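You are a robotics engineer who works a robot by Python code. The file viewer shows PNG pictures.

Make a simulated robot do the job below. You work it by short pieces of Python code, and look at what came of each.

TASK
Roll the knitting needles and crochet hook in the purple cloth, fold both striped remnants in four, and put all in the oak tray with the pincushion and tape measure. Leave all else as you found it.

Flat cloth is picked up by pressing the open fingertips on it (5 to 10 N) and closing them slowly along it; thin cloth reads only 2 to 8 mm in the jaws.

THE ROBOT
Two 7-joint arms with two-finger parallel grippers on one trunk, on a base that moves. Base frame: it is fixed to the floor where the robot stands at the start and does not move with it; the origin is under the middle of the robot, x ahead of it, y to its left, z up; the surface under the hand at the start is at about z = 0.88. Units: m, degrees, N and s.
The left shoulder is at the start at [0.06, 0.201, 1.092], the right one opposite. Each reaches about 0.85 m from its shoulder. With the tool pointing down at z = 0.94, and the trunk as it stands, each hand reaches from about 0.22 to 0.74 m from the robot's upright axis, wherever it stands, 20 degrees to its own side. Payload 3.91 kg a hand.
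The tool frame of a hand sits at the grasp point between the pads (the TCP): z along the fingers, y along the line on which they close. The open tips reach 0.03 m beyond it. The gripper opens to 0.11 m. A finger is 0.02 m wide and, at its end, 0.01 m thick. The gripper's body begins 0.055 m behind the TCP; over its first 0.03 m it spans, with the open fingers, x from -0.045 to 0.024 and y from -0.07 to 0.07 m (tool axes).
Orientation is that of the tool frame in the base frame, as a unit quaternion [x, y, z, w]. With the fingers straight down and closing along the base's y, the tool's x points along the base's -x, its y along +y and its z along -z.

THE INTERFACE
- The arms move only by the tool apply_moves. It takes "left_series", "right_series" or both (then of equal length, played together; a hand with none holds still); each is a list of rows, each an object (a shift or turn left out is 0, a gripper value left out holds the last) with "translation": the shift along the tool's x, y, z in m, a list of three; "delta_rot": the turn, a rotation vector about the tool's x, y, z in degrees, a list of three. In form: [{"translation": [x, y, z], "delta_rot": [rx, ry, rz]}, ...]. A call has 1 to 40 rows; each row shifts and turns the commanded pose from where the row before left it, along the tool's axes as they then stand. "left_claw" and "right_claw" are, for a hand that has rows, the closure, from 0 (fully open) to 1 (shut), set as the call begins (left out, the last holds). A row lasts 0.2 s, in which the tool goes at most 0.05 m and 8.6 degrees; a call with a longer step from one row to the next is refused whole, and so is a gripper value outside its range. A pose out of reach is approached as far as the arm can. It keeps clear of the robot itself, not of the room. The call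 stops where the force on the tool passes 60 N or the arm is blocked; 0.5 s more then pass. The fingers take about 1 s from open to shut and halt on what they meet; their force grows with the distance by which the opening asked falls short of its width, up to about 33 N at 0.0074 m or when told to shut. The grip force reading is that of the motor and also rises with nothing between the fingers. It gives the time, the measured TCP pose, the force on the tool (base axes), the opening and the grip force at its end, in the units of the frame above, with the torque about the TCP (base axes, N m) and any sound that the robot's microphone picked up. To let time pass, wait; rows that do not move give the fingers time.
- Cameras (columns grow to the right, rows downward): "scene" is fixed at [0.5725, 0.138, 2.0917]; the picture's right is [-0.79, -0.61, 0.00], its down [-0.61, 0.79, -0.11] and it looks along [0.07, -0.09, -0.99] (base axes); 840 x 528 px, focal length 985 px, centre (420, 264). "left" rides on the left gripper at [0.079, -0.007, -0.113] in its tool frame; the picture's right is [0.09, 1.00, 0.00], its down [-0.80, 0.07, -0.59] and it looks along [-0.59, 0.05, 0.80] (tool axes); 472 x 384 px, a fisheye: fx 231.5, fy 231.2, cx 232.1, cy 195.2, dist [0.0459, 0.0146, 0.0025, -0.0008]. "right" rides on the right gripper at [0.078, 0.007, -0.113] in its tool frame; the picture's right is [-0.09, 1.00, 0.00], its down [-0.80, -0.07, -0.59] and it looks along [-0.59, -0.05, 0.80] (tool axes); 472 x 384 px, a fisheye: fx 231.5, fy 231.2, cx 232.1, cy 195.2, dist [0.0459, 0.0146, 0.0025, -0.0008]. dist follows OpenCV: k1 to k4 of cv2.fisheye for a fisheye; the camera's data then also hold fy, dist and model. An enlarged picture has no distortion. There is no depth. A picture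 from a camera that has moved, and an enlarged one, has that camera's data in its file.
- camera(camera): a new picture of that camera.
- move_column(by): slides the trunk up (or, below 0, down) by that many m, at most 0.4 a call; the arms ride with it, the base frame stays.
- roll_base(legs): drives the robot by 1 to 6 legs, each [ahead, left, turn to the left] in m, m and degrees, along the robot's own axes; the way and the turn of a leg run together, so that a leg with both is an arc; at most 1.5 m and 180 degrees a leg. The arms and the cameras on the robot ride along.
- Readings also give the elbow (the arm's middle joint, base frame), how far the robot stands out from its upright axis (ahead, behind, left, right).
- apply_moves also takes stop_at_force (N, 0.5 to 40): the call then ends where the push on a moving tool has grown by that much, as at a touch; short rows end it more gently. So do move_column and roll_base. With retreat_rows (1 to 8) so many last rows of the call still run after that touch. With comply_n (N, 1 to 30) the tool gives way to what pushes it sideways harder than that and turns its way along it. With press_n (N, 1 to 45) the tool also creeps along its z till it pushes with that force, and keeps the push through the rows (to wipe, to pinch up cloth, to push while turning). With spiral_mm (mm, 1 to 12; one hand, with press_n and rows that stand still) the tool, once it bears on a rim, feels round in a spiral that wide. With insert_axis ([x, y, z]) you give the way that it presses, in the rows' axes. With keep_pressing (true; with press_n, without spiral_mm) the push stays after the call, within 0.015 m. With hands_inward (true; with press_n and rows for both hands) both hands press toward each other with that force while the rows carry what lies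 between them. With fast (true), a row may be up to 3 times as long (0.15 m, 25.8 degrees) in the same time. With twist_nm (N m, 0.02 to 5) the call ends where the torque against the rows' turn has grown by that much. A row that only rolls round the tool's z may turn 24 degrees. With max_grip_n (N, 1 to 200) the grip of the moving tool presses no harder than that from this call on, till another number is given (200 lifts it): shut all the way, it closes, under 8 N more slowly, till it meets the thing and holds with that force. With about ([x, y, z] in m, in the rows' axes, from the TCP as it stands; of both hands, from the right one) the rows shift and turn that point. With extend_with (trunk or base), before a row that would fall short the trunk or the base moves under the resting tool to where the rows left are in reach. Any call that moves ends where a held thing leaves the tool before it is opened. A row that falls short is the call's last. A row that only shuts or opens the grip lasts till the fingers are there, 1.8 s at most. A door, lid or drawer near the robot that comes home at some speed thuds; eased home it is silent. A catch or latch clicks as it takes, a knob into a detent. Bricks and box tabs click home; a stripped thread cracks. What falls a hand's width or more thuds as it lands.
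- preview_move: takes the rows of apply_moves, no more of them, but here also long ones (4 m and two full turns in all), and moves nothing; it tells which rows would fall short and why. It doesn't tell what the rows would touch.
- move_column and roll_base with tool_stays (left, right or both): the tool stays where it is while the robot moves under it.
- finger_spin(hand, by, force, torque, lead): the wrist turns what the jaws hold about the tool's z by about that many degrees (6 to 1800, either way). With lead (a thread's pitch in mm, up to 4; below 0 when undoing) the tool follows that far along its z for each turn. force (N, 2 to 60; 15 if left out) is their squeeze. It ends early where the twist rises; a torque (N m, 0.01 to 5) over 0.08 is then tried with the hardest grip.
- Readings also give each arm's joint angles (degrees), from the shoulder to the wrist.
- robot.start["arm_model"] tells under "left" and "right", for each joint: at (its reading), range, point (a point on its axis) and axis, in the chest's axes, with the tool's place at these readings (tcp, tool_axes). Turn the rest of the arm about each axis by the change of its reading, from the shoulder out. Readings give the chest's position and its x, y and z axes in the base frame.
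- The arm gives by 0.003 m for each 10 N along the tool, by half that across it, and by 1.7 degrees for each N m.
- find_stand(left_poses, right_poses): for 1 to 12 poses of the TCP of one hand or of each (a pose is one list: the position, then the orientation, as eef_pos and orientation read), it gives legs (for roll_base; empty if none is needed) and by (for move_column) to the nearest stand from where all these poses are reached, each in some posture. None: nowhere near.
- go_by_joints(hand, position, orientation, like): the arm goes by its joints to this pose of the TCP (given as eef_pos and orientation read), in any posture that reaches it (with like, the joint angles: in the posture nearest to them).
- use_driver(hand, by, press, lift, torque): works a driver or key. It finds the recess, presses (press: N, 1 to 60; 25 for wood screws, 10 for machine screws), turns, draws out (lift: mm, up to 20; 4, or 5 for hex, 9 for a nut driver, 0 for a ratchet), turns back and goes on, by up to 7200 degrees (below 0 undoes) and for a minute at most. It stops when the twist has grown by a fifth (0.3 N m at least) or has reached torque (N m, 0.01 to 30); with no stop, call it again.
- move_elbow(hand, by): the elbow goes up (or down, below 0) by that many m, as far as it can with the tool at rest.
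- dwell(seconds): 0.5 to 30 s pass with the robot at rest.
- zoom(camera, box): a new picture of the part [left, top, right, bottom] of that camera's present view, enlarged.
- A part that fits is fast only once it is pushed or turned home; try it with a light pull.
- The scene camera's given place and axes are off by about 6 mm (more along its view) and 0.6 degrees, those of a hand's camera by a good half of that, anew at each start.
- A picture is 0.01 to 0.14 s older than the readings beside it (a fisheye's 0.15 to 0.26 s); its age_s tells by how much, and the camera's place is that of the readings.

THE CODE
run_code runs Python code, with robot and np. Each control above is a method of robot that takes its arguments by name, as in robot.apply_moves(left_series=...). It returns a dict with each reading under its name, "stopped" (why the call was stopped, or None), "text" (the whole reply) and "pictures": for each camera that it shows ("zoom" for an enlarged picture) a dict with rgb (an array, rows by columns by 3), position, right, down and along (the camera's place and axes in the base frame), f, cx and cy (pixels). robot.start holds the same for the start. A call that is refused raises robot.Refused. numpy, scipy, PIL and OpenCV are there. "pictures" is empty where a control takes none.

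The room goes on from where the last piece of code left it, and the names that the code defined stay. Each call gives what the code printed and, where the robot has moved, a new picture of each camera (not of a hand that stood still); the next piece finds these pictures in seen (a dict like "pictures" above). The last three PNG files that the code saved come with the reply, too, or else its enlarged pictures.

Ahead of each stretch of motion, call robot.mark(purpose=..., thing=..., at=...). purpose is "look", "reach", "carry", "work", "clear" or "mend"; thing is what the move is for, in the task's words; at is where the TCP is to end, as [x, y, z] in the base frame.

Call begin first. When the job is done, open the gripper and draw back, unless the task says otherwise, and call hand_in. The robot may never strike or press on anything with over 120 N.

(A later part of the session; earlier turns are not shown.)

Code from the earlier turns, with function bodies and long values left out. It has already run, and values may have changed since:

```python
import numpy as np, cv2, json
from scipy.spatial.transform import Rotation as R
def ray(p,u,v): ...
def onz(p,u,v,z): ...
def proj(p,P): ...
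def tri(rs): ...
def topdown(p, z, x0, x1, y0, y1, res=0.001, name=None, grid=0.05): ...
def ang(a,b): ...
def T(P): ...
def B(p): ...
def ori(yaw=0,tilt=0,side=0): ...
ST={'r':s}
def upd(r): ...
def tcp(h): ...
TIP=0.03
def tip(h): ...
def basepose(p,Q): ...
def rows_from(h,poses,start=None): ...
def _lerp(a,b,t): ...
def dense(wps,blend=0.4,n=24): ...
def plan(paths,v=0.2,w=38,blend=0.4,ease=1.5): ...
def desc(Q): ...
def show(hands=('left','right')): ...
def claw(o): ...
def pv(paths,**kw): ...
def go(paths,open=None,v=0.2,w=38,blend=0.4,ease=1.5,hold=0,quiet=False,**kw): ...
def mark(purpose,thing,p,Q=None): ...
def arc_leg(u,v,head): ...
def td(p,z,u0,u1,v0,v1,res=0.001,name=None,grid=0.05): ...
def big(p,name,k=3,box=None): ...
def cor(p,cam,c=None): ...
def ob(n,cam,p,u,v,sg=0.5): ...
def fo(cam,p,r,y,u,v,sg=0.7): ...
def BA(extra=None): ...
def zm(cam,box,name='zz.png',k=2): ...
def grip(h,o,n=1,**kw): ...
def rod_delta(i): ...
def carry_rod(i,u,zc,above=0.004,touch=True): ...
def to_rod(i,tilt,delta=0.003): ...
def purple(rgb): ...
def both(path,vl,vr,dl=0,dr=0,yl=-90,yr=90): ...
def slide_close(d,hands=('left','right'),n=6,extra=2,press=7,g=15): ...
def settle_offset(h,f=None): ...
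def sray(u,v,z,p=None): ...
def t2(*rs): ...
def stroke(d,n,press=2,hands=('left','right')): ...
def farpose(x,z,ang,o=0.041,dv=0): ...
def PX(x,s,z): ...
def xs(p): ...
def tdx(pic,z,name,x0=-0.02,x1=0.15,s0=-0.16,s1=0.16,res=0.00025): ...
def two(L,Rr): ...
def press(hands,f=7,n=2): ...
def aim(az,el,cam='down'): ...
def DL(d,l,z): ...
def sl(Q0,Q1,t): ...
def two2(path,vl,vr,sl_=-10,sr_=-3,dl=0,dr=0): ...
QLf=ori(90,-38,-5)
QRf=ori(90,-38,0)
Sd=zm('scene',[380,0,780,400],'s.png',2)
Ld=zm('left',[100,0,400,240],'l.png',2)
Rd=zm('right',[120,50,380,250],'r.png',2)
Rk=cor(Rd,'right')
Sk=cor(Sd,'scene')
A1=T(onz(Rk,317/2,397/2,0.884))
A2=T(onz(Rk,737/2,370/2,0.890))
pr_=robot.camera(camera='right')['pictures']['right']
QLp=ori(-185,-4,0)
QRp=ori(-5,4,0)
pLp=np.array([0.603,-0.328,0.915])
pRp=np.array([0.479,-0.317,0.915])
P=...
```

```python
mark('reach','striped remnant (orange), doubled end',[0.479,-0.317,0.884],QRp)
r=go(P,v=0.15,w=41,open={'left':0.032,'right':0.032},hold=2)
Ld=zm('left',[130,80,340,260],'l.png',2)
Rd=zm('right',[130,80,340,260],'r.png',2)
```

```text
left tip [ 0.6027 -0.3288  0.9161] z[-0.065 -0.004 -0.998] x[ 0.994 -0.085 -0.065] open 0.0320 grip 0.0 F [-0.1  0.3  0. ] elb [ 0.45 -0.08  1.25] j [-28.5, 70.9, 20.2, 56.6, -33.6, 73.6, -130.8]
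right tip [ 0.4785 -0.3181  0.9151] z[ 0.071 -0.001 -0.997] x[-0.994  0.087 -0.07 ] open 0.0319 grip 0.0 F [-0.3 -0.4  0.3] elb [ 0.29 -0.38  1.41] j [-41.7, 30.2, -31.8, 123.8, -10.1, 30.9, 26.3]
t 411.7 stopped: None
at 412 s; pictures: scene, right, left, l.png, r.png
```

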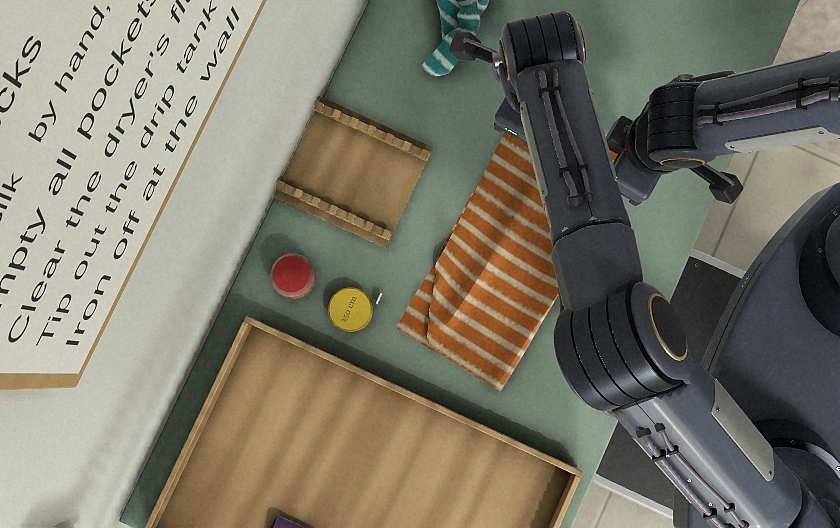

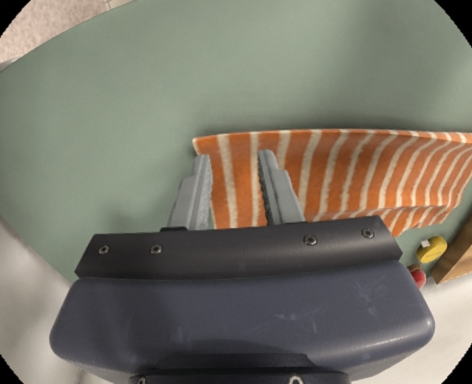

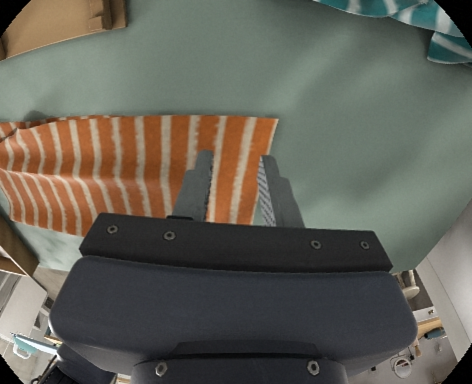

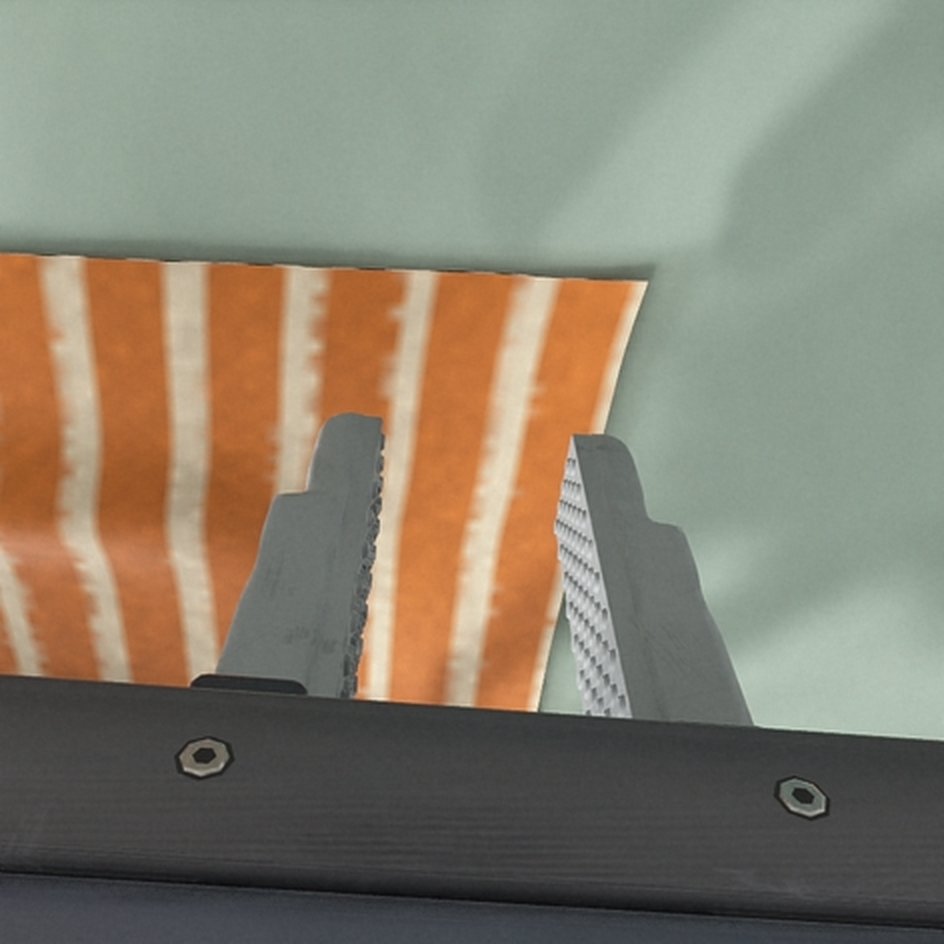

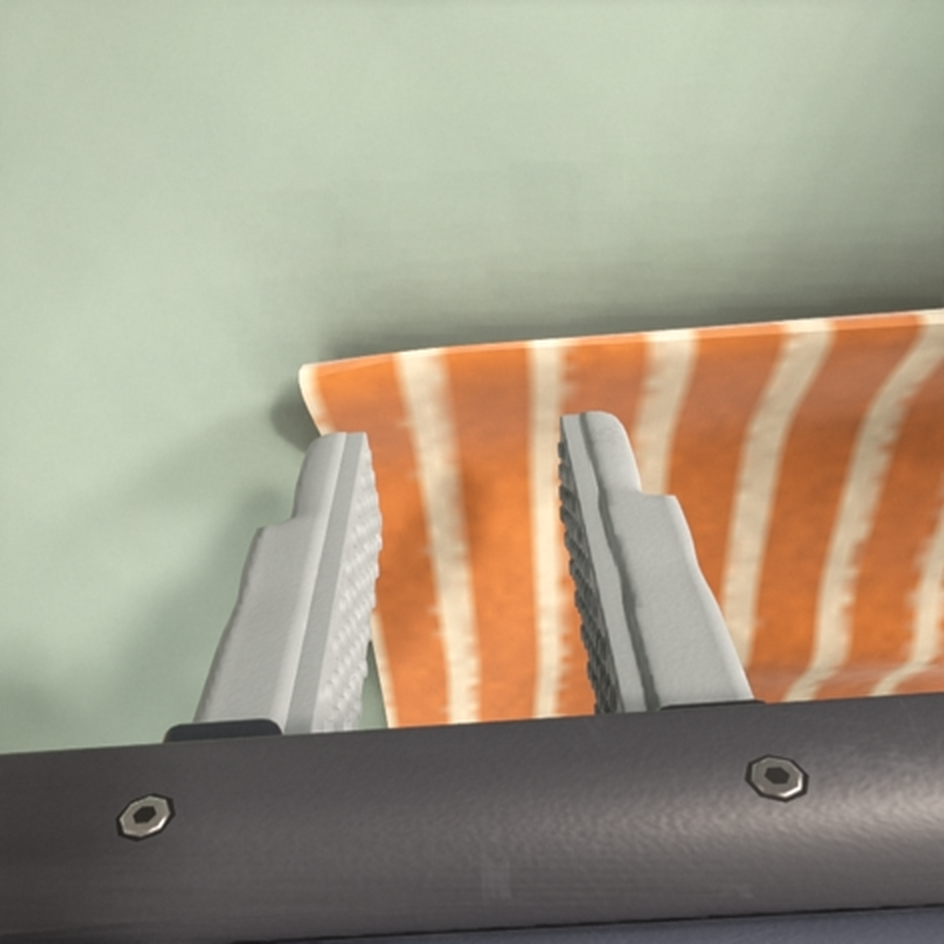

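```python
Rk=cor(Rd,'right');Lk=cor(Ld,'left')
print(T(onz(Lk,647/2,282/2,0.884)),T(onz(Lk,560/2,620/2,0.884)),T(onz(Rk,299/2,367/2,0.892)),T(onz(Rk,375/2,650/2,0.884)))
r=go({'left':[([0.604,-0.328,0.8855],QLp)],'right':[([0.479,-0.317,0.8855],QRp)]},v=0.06,quiet=True)
r=press(['left','right'],f=8)
r=slide_close([0,0,0],n=5,extra=2,press=8,g=20)
Ld=zm('left',[170,100,300,230],'l.png',2)
Rd=zm('right',[170,100,300,230],'r.png',2)
```

```text
[ 0.6268 -0.365   0.884 ] [ 0.5391 -0.3555  0.884 ] [ 0.4622 -0.3464  0.892 ] [ 0.5451 -0.3519  0.884 ]
left tip [ 0.6037 -0.3287  0.8822] z[-0.068  0.002 -0.998] x[ 0.994 -0.083 -0.068] open 0.0321 grip 0.5 F [-0.3  1.   7.3] elb [ 0.45 -0.09  1.23] j [-27.9, 74.2, 19.2, 56.4, -34.5, 70.8, -130.6]
right tip [ 0.4788 -0.3166  0.8826] z[ 0.07  -0.003 -0.998] x[-0.994  0.085 -0.07 ] open 0.0319 grip 0.2 F [ 0.2 -0.7  3.6] elb [ 0.32 -0.36  1.39] j [-38.2, 35.9, -29.8, 124.5, -8.9, 24.2, 25.5]
t 413.6 stopped: None
left tip [ 0.6041 -0.3287  0.8823] z[-0.066  0.002 -0.998] x[ 0.994 -0.083 -0.066] open 0.0021 grip 19.7 F [-0.7  1.1  8.8] elb [ 0.45 -0.09  1.23] j [-27.9, 74.2, 19.2, 56.4, -34.6, 70.7, -130.7]
right tip [ 0.4791 -0.3162  0.8825] z[ 0.066 -0.006 -0.998] x[-0.994  0.083 -0.066] open 0.0000 grip 15.0 F [-0.4 -1.6  7.4] elb [ 0.32 -0.36  1.39] j [-38.3, 36.1, -29.8, 124.1, -8.9, 24.7, 25.6]
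t 417.0 stopped: None
at 417 s; pictures: scene, right, left, l.png, r.png
```

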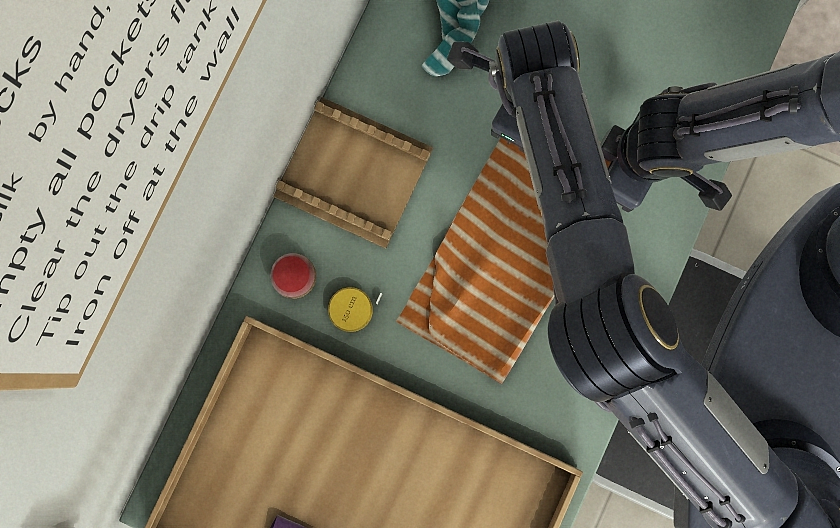

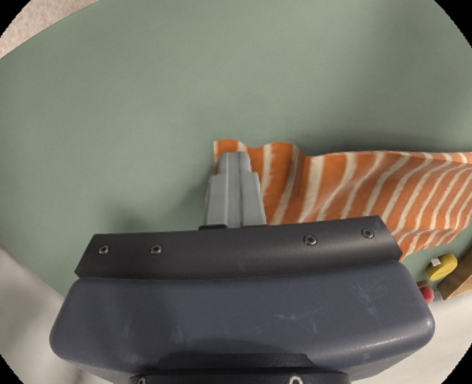

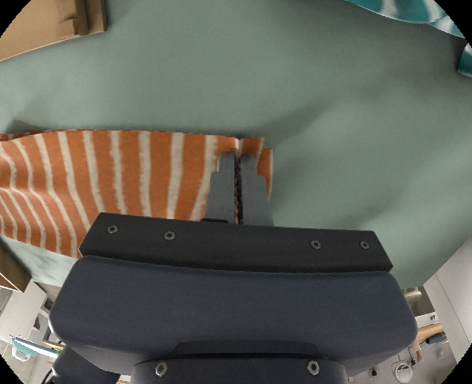

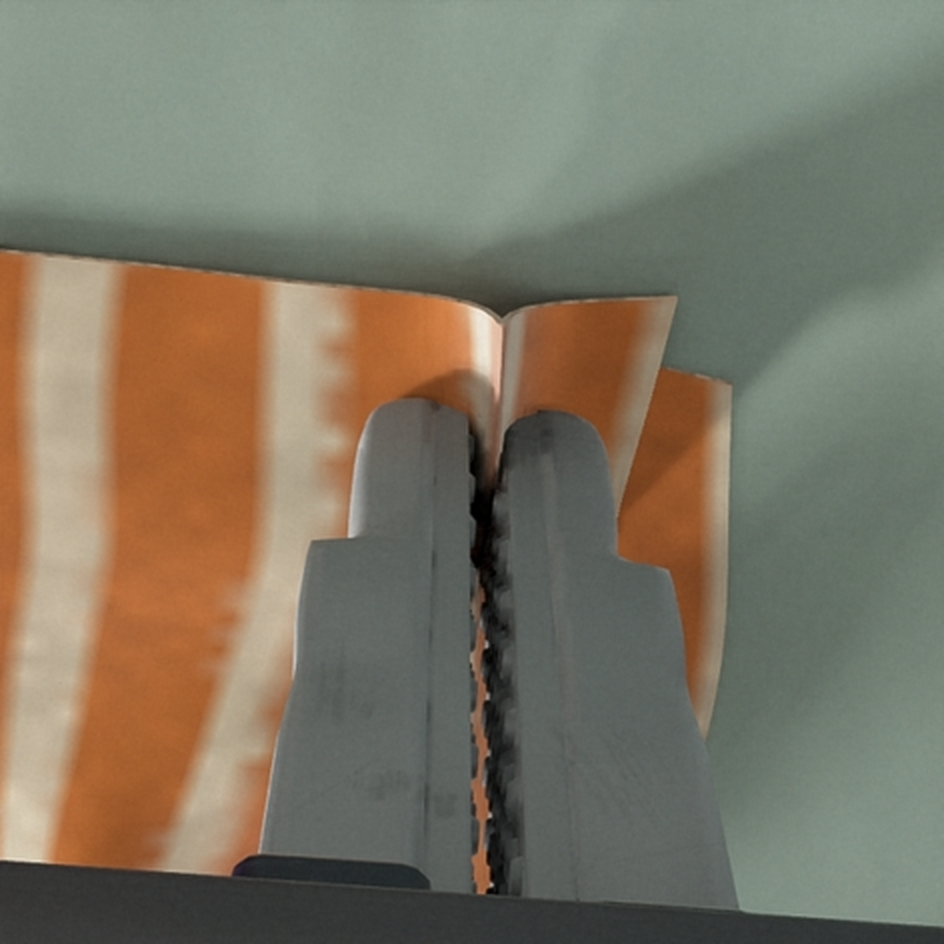

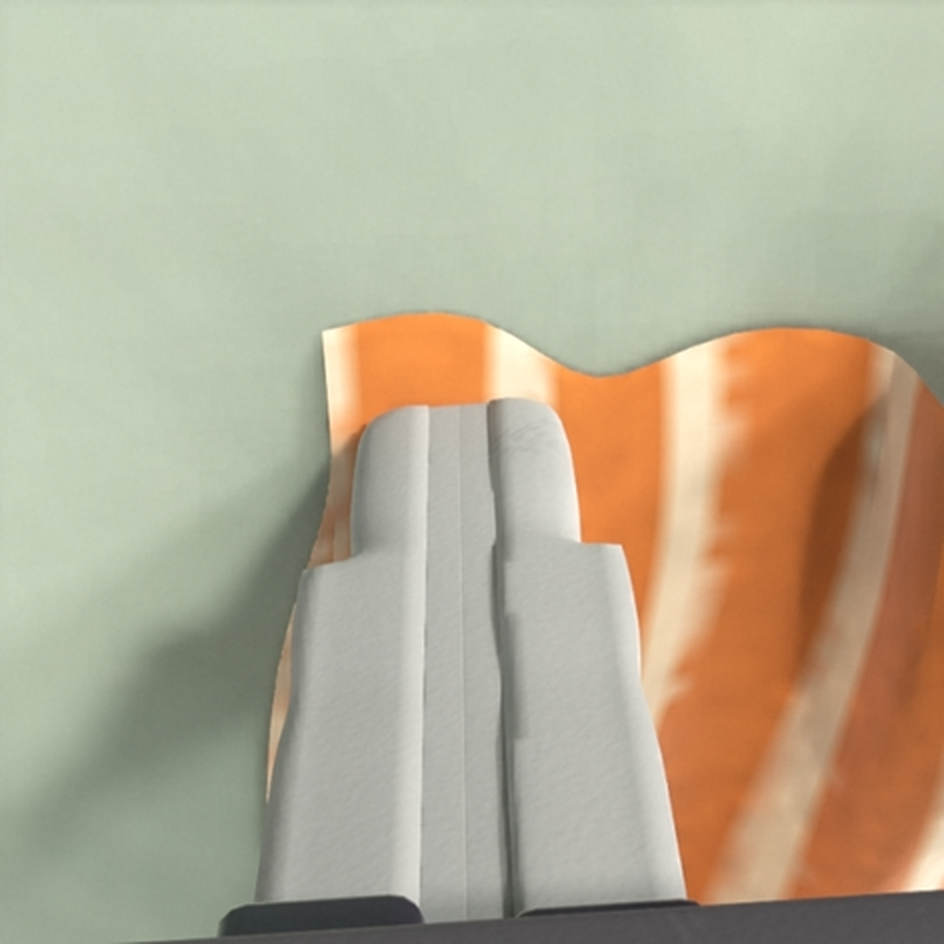

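```python
Rk=cor(Rd,'right');Lk=cor(Ld,'left')
print('bottom corner',T(onz(Lk,730/2,382/2,0.881)),T(onz(Lk,712/2,730/2,0.881)),'top corner',T(onz(Lk,677/2,297/2,0.885)),T(onz(Lk,622/2,505/2,0.883)))
print('right',T(onz(Rk,323/2,330/2,0.886)),T(onz(Rk,268/2,790/2,0.883)))
r=ST['r'];print(r['left_wrist_torque'],r['right_wrist_torque'])
Sd=zm('scene',[380,100,620,400],'s.png',2)
```

```text
bottom corner [ 0.6175 -0.3565  0.881 ] [ 0.5706 -0.3602  0.881 ] top corner [ 0.6287 -0.3495  0.885 ] [ 0.604  -0.3465  0.883 ]
right [ 0.4551 -0.3252  0.886 ] [ 0.5142 -0.3457  0.883 ]
[0.01, -0.07, 0.01] [-0.04, 0.1, 0.01]
at 417 s; pictures: s.png
```

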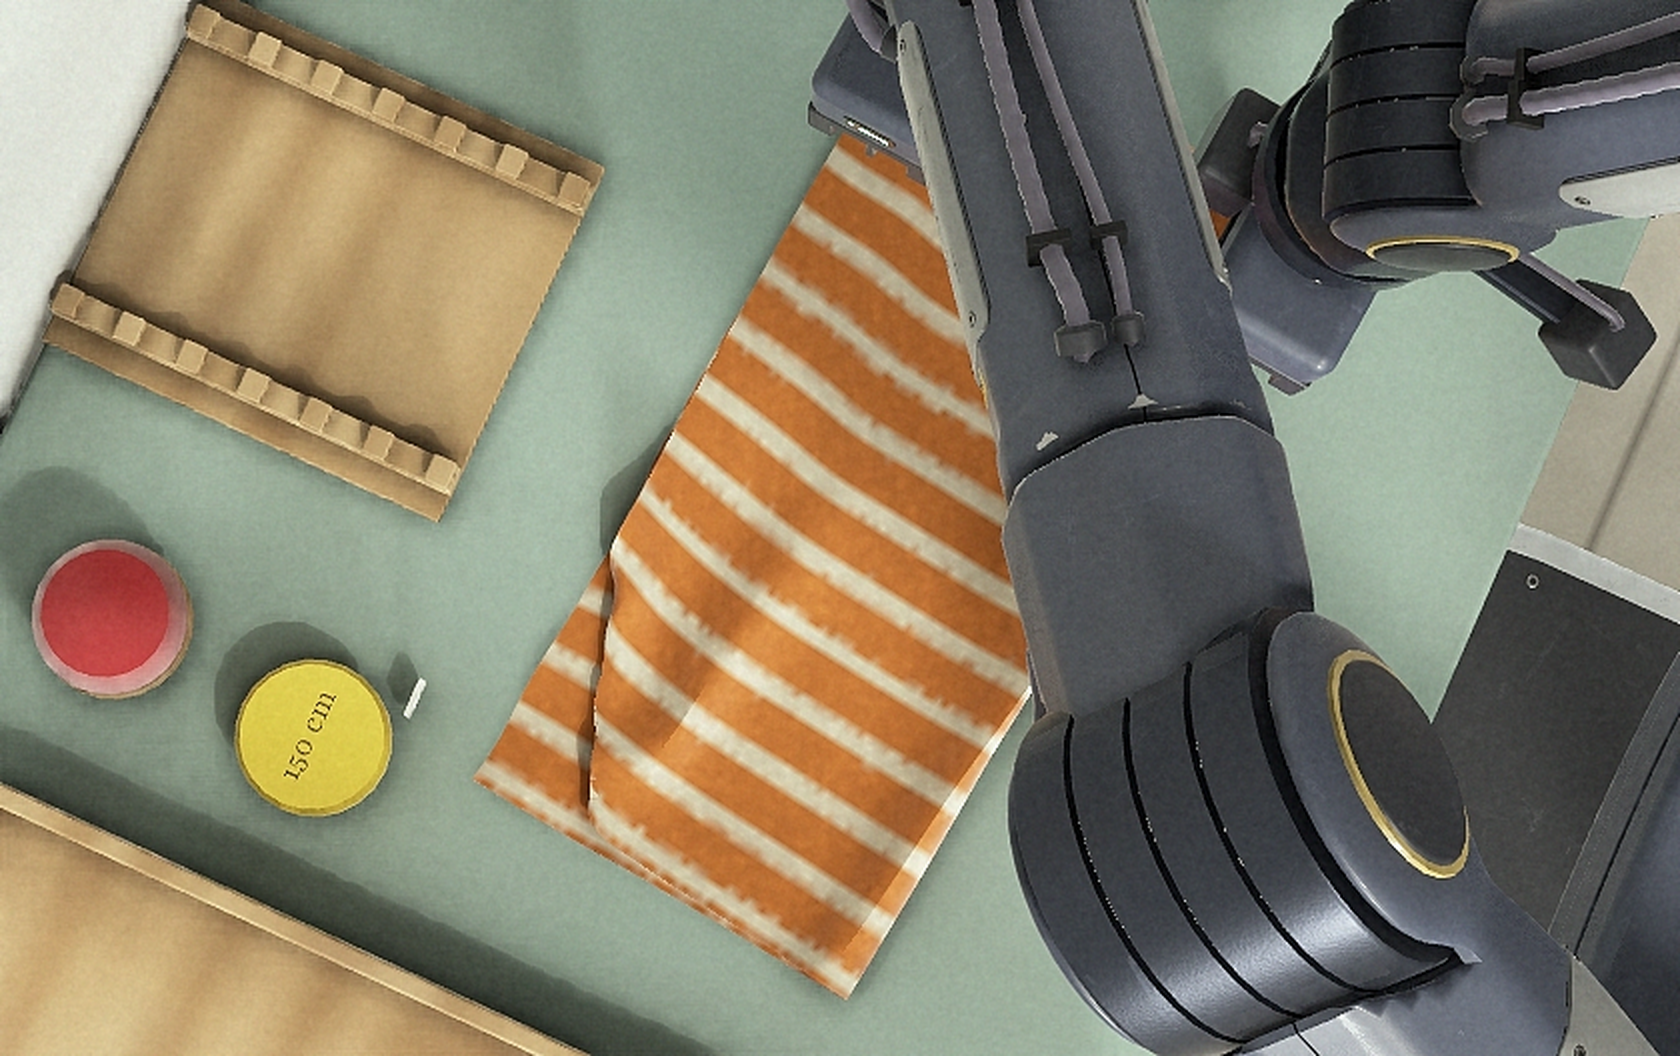

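```python
mark('mend','striped remnant (orange), grip both layers',[0.6045,-0.3205,0.884],QLp)
QLt=ori(-185,-2,-5);QRt=ori(-5,3,0)
r=go({'left':[([0.6043,-0.3285,0.8845],QLt)],'right':[([0.479,-0.313,0.897],QRt)]},v=0.06,quiet=False)
a={'left_series':rows_from('left',[([0.6043+0.0007*k/5,-0.3285+0.008*k/5,tip('left')[0][2]+0.0022*min(1,k/3)],tip('left')[1]) for k in range(1,6)]),'right_series':[dict(translation=[0,0,0])]*5}
r=upd(robot.apply_moves(**a,left_claw=claw(0.053),right_claw=claw(0.056),max_grip_n=30));show()
Ld=zm('left',[150,90,320,240],'l.png',2)
Rd=zm('right',[150,90,320,240],'r.png',2)
```

```text
left tip [ 0.604  -0.3285  0.8828] z[-0.036 -0.087 -0.996] x[ 0.995 -0.095 -0.028] open 0.0021 grip 20.3 F [-0.4  0.6  5.4] elb [ 0.45 -0.07  1.24] j [-25.2, 71.0, 20.4, 63.0, -34.7, 63.2, -130.6]
right tip [ 0.4787 -0.3133  0.8948] z[ 0.058  0.007 -0.998] x[-0.994  0.094 -0.057] open 0.0000 grip 15.1 F [ 0.2  0.2 -0.4] elb [ 0.31 -0.37  1.4 ] j [-38.9, 33.8, -29.6, 123.7, -8.5, 27.6, 25.7]
t 418.0 stopped: None
left tip [ 0.6048 -0.3208  0.885 ] z[-0.04  -0.085 -0.996] x[ 0.995 -0.093 -0.032] open 0.0530 grip 0.0 F [-1.1 -0.8  5.6] elb [ 0.45 -0.06  1.25] j [-24.4, 70.0, 20.4, 64.1, -34.7, 63.1, -130.9]
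right tip [ 0.4791 -0.3135  0.8948] z[ 0.059  0.001 -0.998] x[-0.994  0.093 -0.058] open 0.0564 grip 0.1 F [-0.3 -0.3  0. ] elb [ 0.31 -0.36  1.4 ] j [-39.2, 34.1, -29.9, 123.5, -8.7, 27.7, 26.0]
t 419.5 stopped: None
at 420 s; pictures: scene, right, left, l.png, r.png
```

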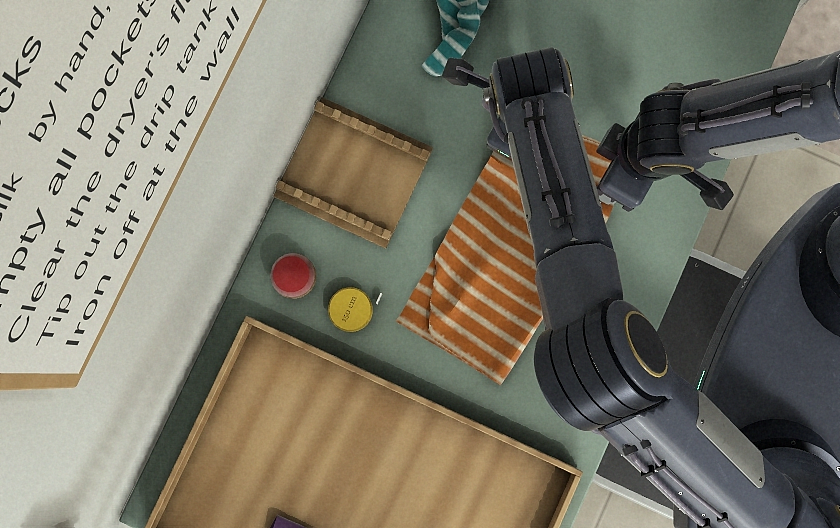

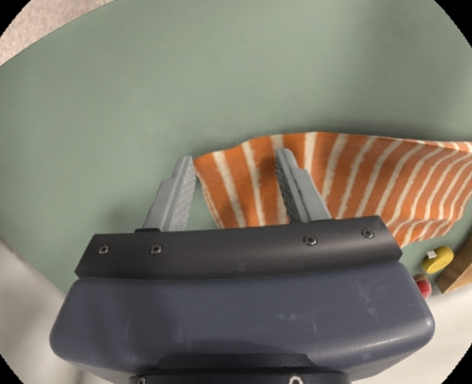

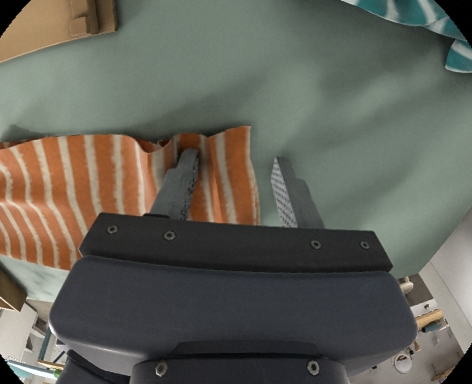

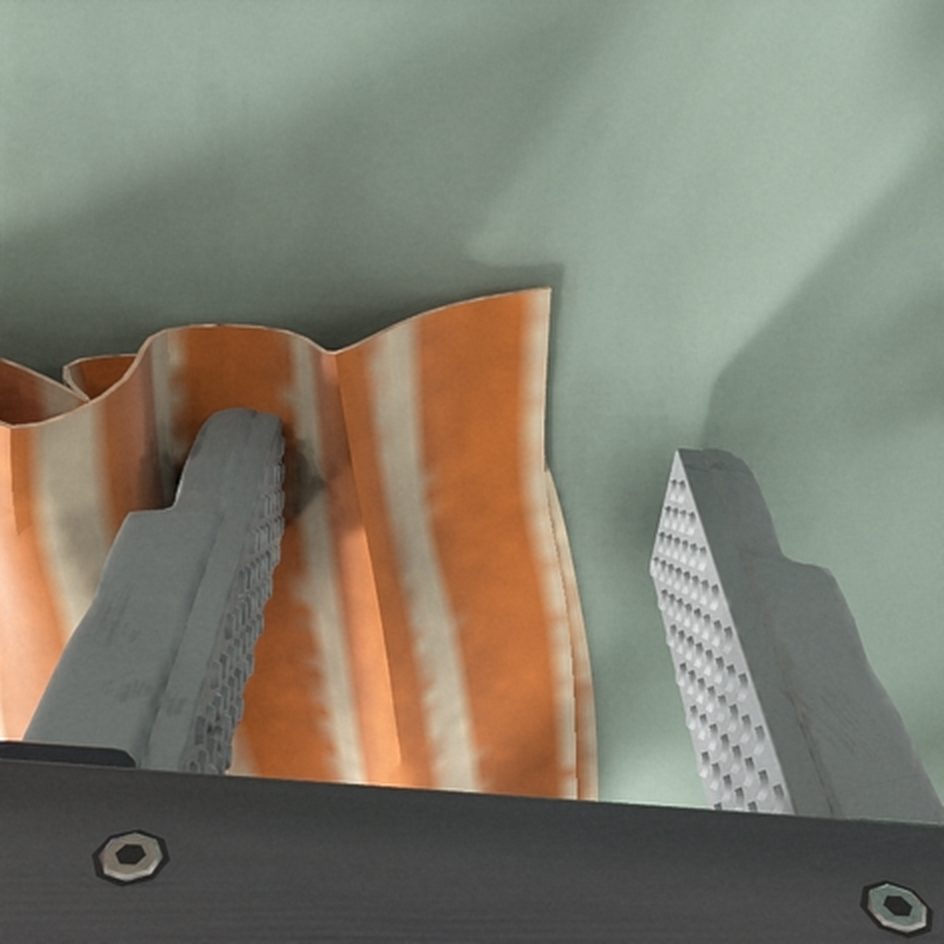

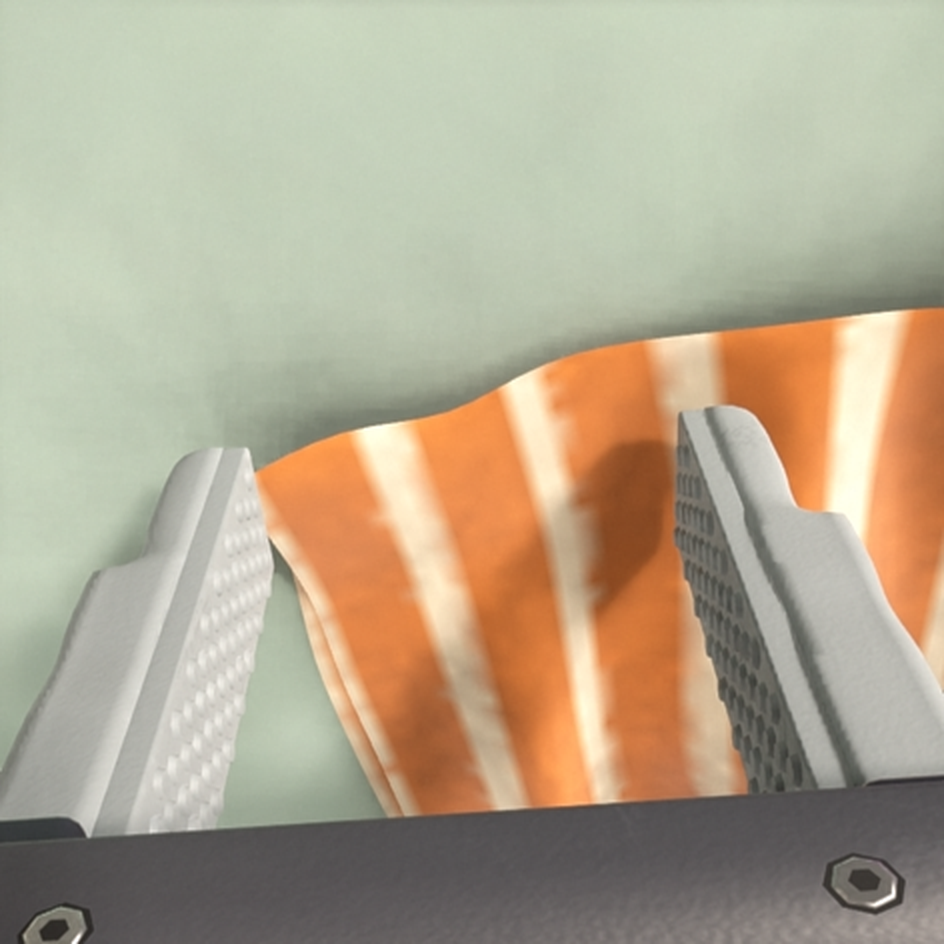

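```python
Rk=cor(Rd,'right');Lk=cor(Ld,'left')
for px in ((551,289),(547,470),(575,680),(597,790)): print('L',px,T(onz(Lk,px[0]/2,px[1]/2,0.883)))
for px,z in (((255,473),0.892),((298,592),0.884),((330,690),0.882),((388,815),0.882),((450,410),0.89),((650,340),0.89),((900,312),0.89)): print('R',px,T(onz(Rk,px[0]/2,px[1]/2,z)))
```

```text
L (551, 289) [ 0.6344 -0.333   0.883 ]
L (547, 470) [ 0.6078 -0.334   0.883 ]
L (575, 680) [ 0.5679 -0.3408  0.883 ]
L (597, 790) [ 0.5416 -0.3467  0.883 ]
R (255, 473) [ 0.4698 -0.341   0.892 ]
R (298, 592) [ 0.4967 -0.343   0.884 ]
R (330, 690) [ 0.5198 -0.3438  0.882 ]
R (388, 815) [ 0.5531 -0.3411  0.882 ]
R (450, 410) [ 0.4665 -0.313   0.89  ]
R (650, 340) [ 0.4614 -0.2858  0.89  ]
R (900, 312) [ 0.4637 -0.254   0.89  ]
at 420 s; pictures: none, as the robot has not moved
```

```python
QLp=ori(-185,-3,-0.5);QRp=ori(-3,4,-1)
# left: narrow the jaws about the inner finger while still tilted, then level
pL,QL=tip('left')
r=go({'left':[([0.6052,-0.3105,pL[2]-0.0008],QL)],'right':[([0.484,-0.3095,0.892],QRp)]},v=0.04,open={'left':0.032,'right':0.046},quiet=True)
r=go({'left':[([0.6052,-0.3105,0.8822],QLp)],'right':[([0.484,-0.3095,0.8815],QRp)]},v=0.04,quiet=True)
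r=press(['left','right'],f=9)
print(r['left_wrist_torque'],r['right_wrist_torque'])
Ld=zm('left',[150,90,320,240],'l.png',2)
Rd=zm('right',[150,90,320,240],'r.png',2)
```

```text
left tip [ 0.6055 -0.3102  0.8822] z[-0.05  -0.01  -0.999] x[ 0.995 -0.088 -0.049] open 0.0321 grip 0.3 F [-0.9  0.7  9.9] elb [ 0.45 -0.07  1.24] j [-25.8, 71.3, 18.9, 61.7, -35.3, 67.3, -130.7]
right tip [ 0.4842 -0.3088  0.8824] z[ 0.074 -0.008 -0.997] x[-0.996  0.053 -0.074] open 0.0463 grip 0.0 F [ 0.2 -1.1  7. ] elb [ 0.32 -0.35  1.39] j [-38.7, 37.0, -29.0, 123.1, -9.3, 24.8, 25.3]
t 422.1 stopped: None
[0.25, -0.05, 0.02] [0.19, 0.12, 0.01]
at 422 s; pictures: scene, right, left, l.png, r.png
```

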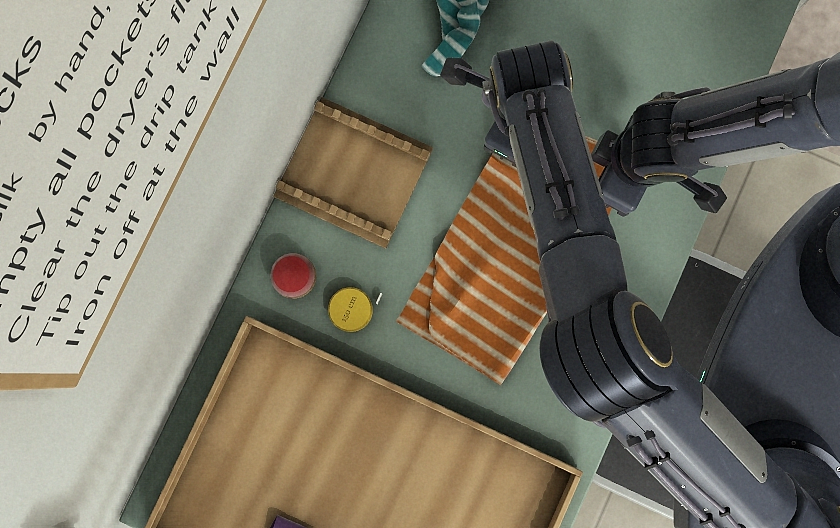

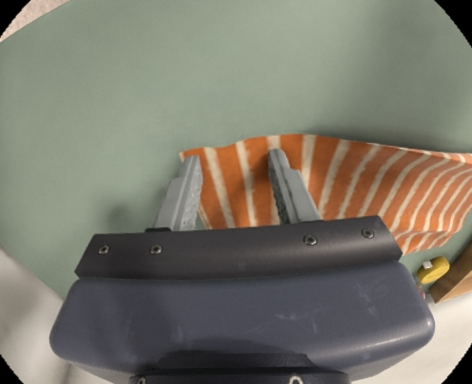

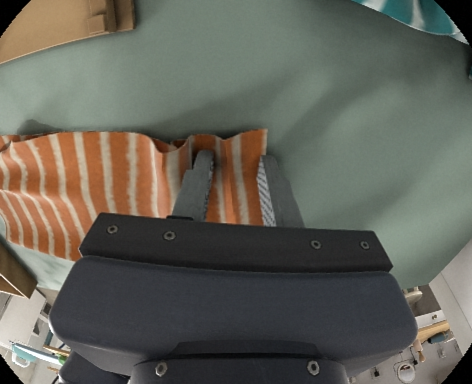

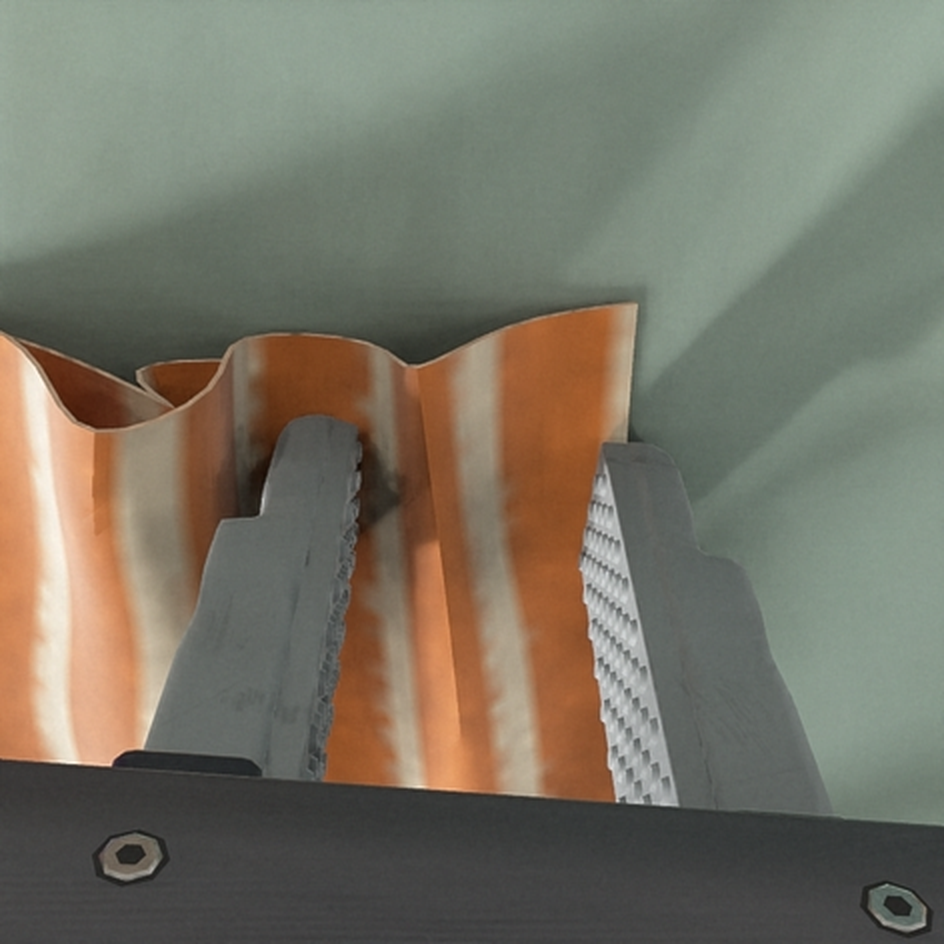

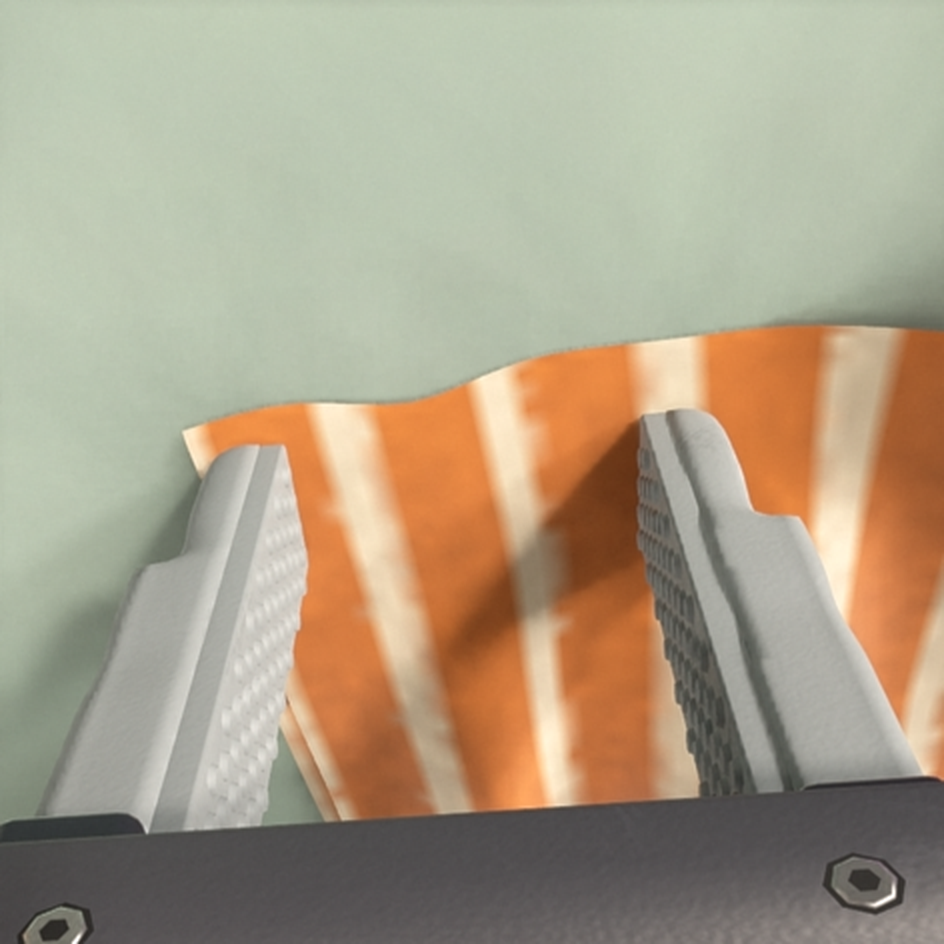

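```python
def load_y(h):
    r=ST['r'];F=T(np.array(r[h+'_ft_force']));M=T(np.array(r[h+'_wrist_torque']));p,Q=tip(h)
    Ft=Q.inv().apply(F);Mt=Q.inv().apply(M)
    y=(Mt[0]+TIP*Ft[1])/Ft[2]
    return np.round(Q.apply([0,y,0]),4),round(float(F[2]),1)
def rock(d,f=9,n=2):
    "d {hand: rotvec in table frame (deg)} about the fingertips, pressing"
    a={}
    for h,rv in d.items():
        p,Q=tip(h);a[h+'_series']=rows_from(h,[(p,R.from_rotvec(np.radians(rv))*Q)])+[dict(translation=[0,0,0])]*n
    r=upd(robot.apply_moves(**a,press_n=f))
    for h in d: print(h,load_y(h),desc(tip(h)[1]),tip(h)[0])
    return r
print(load_y('left'),load_y('right'))
r=rock({'left':[0.7,0,0],'right':[0.7,0,0]})
```

```text
(array([ 0.002 ,  0.0228, -0.0003]), 9.9) (array([ 0.0018,  0.0344, -0.0001]), 7.0)
left (array([ 0.0013,  0.0148, -0.    ]), 9.6) z[-0.048  0.001 -0.999] x[ 0.995 -0.085 -0.048] [ 0.6056 -0.3103  0.8819]
right (array([-0.0001, -0.001 , -0.    ]), 7.7) z[ 0.072 -0.004 -0.997] x[-0.996  0.057 -0.072] [ 0.4843 -0.3088  0.8823]
at 423 s; pictures: scene
```

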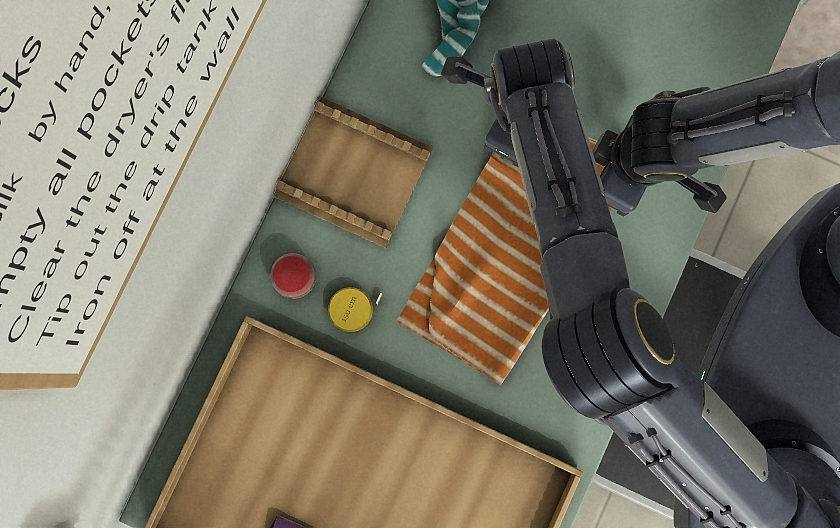

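```python
r=slide_close({'left':[-0.0013,-0.015,0],'right':[-0.001,-0.0215,0]},n=5,extra=2,press=9,g=20)
Ld=zm('left',[170,100,300,230],'l.png',2)
Rd=zm('right',[170,100,300,230],'r.png',2)
```

```text
left tip [ 0.6048 -0.3249  0.882 ] z[-0.055 -0.004 -0.998] x[ 0.995 -0.087 -0.055] open 0.0022 grip 18.7 F [-0.3  2.3  9.2] elb [ 0.45 -0.09  1.24] j [-27.5, 73.3, 19.0, 58.2, -34.9, 69.2, -130.5]
right tip [ 0.483  -0.3304  0.8823] z[ 0.071  0.    -0.997] x[-0.996  0.057 -0.071] open 0.0032 grip 24.5 F [-0.  -1.4  7.5] elb [ 0.32 -0.37  1.39] j [-35.1, 35.0, -29.3, 124.1, -10.2, 24.5, 22.3]
t 425.0 stopped: None
at 425 s; pictures: scene, right, left, l.png, r.png
```

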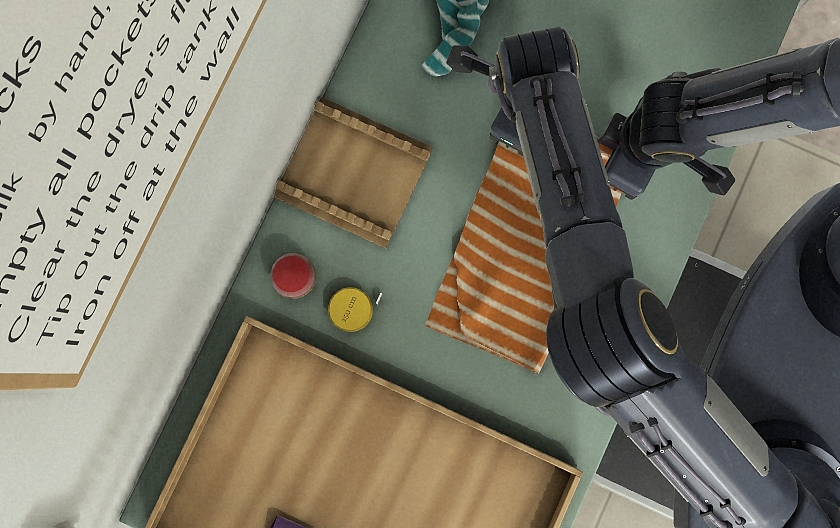

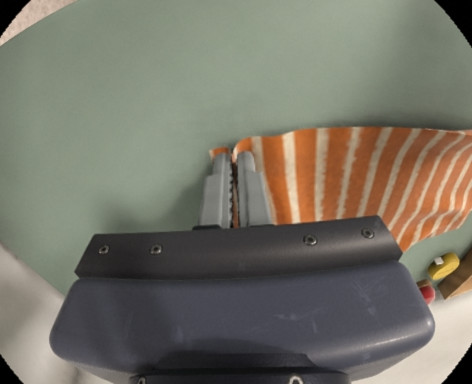

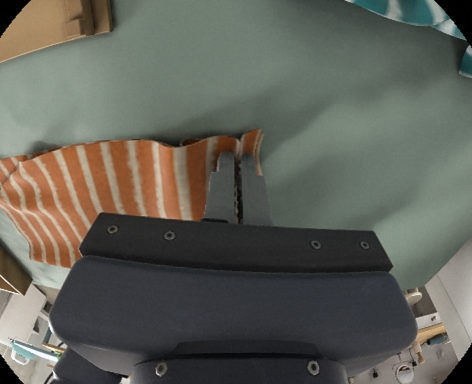

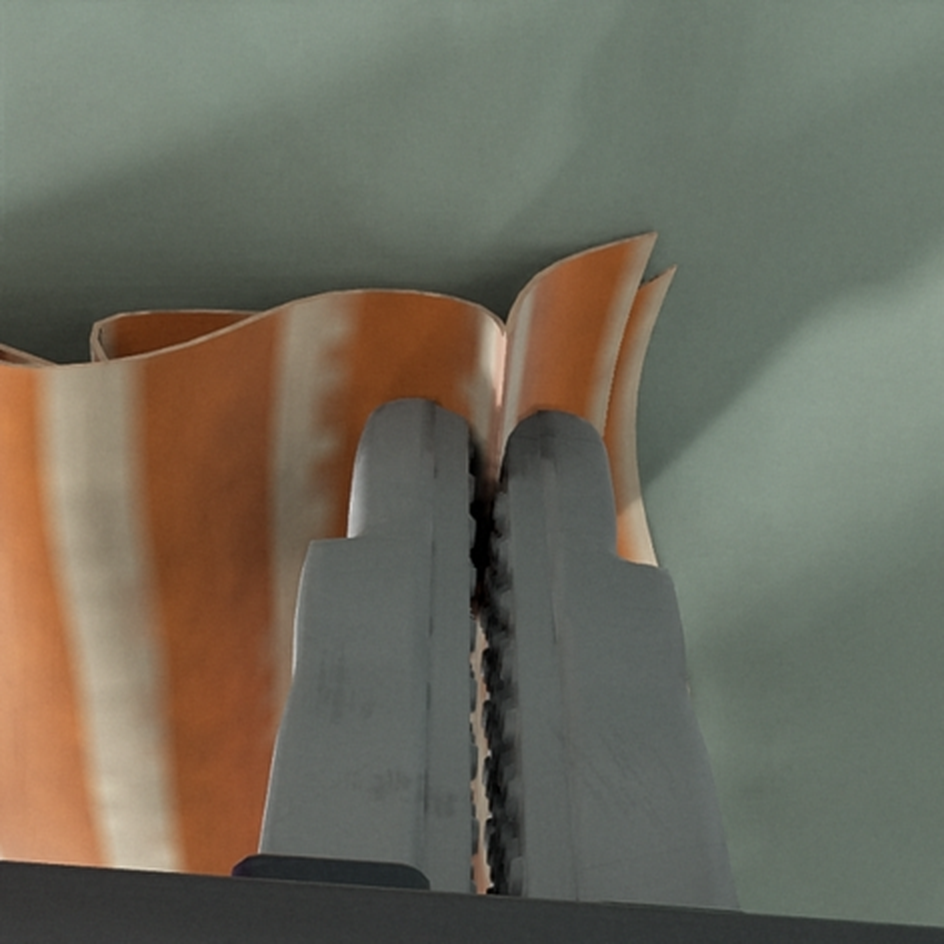

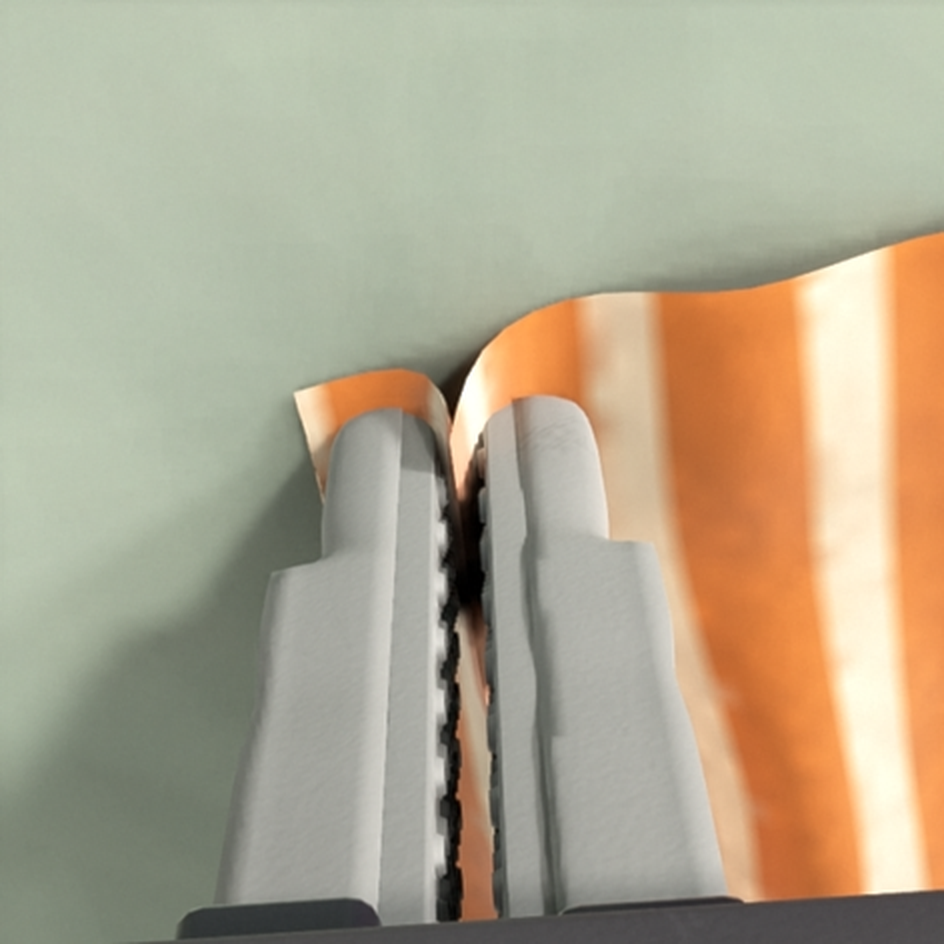

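```python
QLp=tip('left')[1];QRp=tip('right')[1]
mark('carry','striped remnant (orange)',[0.483,-0.30,0.94],QRp)
r=go({'left':[([0.605,-0.31,0.955],QLp)],'right':[([0.483,-0.315,0.945],QRp)]},v=0.06,hold=2)
Ld=zm('left',[120,70,330,250],'l.png',2)
Rd=zm('right',[150,70,360,250],'r.png',2)
```

```text
left tip [ 0.604  -0.3101  0.9502] z[-0.055 -0.004 -0.998] x[ 0.995 -0.087 -0.055] open 0.0022 grip 18.4 F [-0.2  0.2 -0.4] elb [ 0.44 -0.06  1.27] j [-27.6, 65.9, 20.6, 59.3, -33.2, 75.6, -131.6]
right tip [ 0.4829 -0.3154  0.942 ] z[ 0.068 -0.002 -0.998] x[-0.996  0.061 -0.068] open 0.0033 grip 20.2 F [ 0.2 -0.6 -0.4] elb [ 0.27 -0.39  1.41] j [-43.4, 26.4, -31.6, 121.6, -11.7, 37.1, 26.6]
t 427.3 stopped: None
at 427 s; pictures: scene, right, left, l.png, r.png
```

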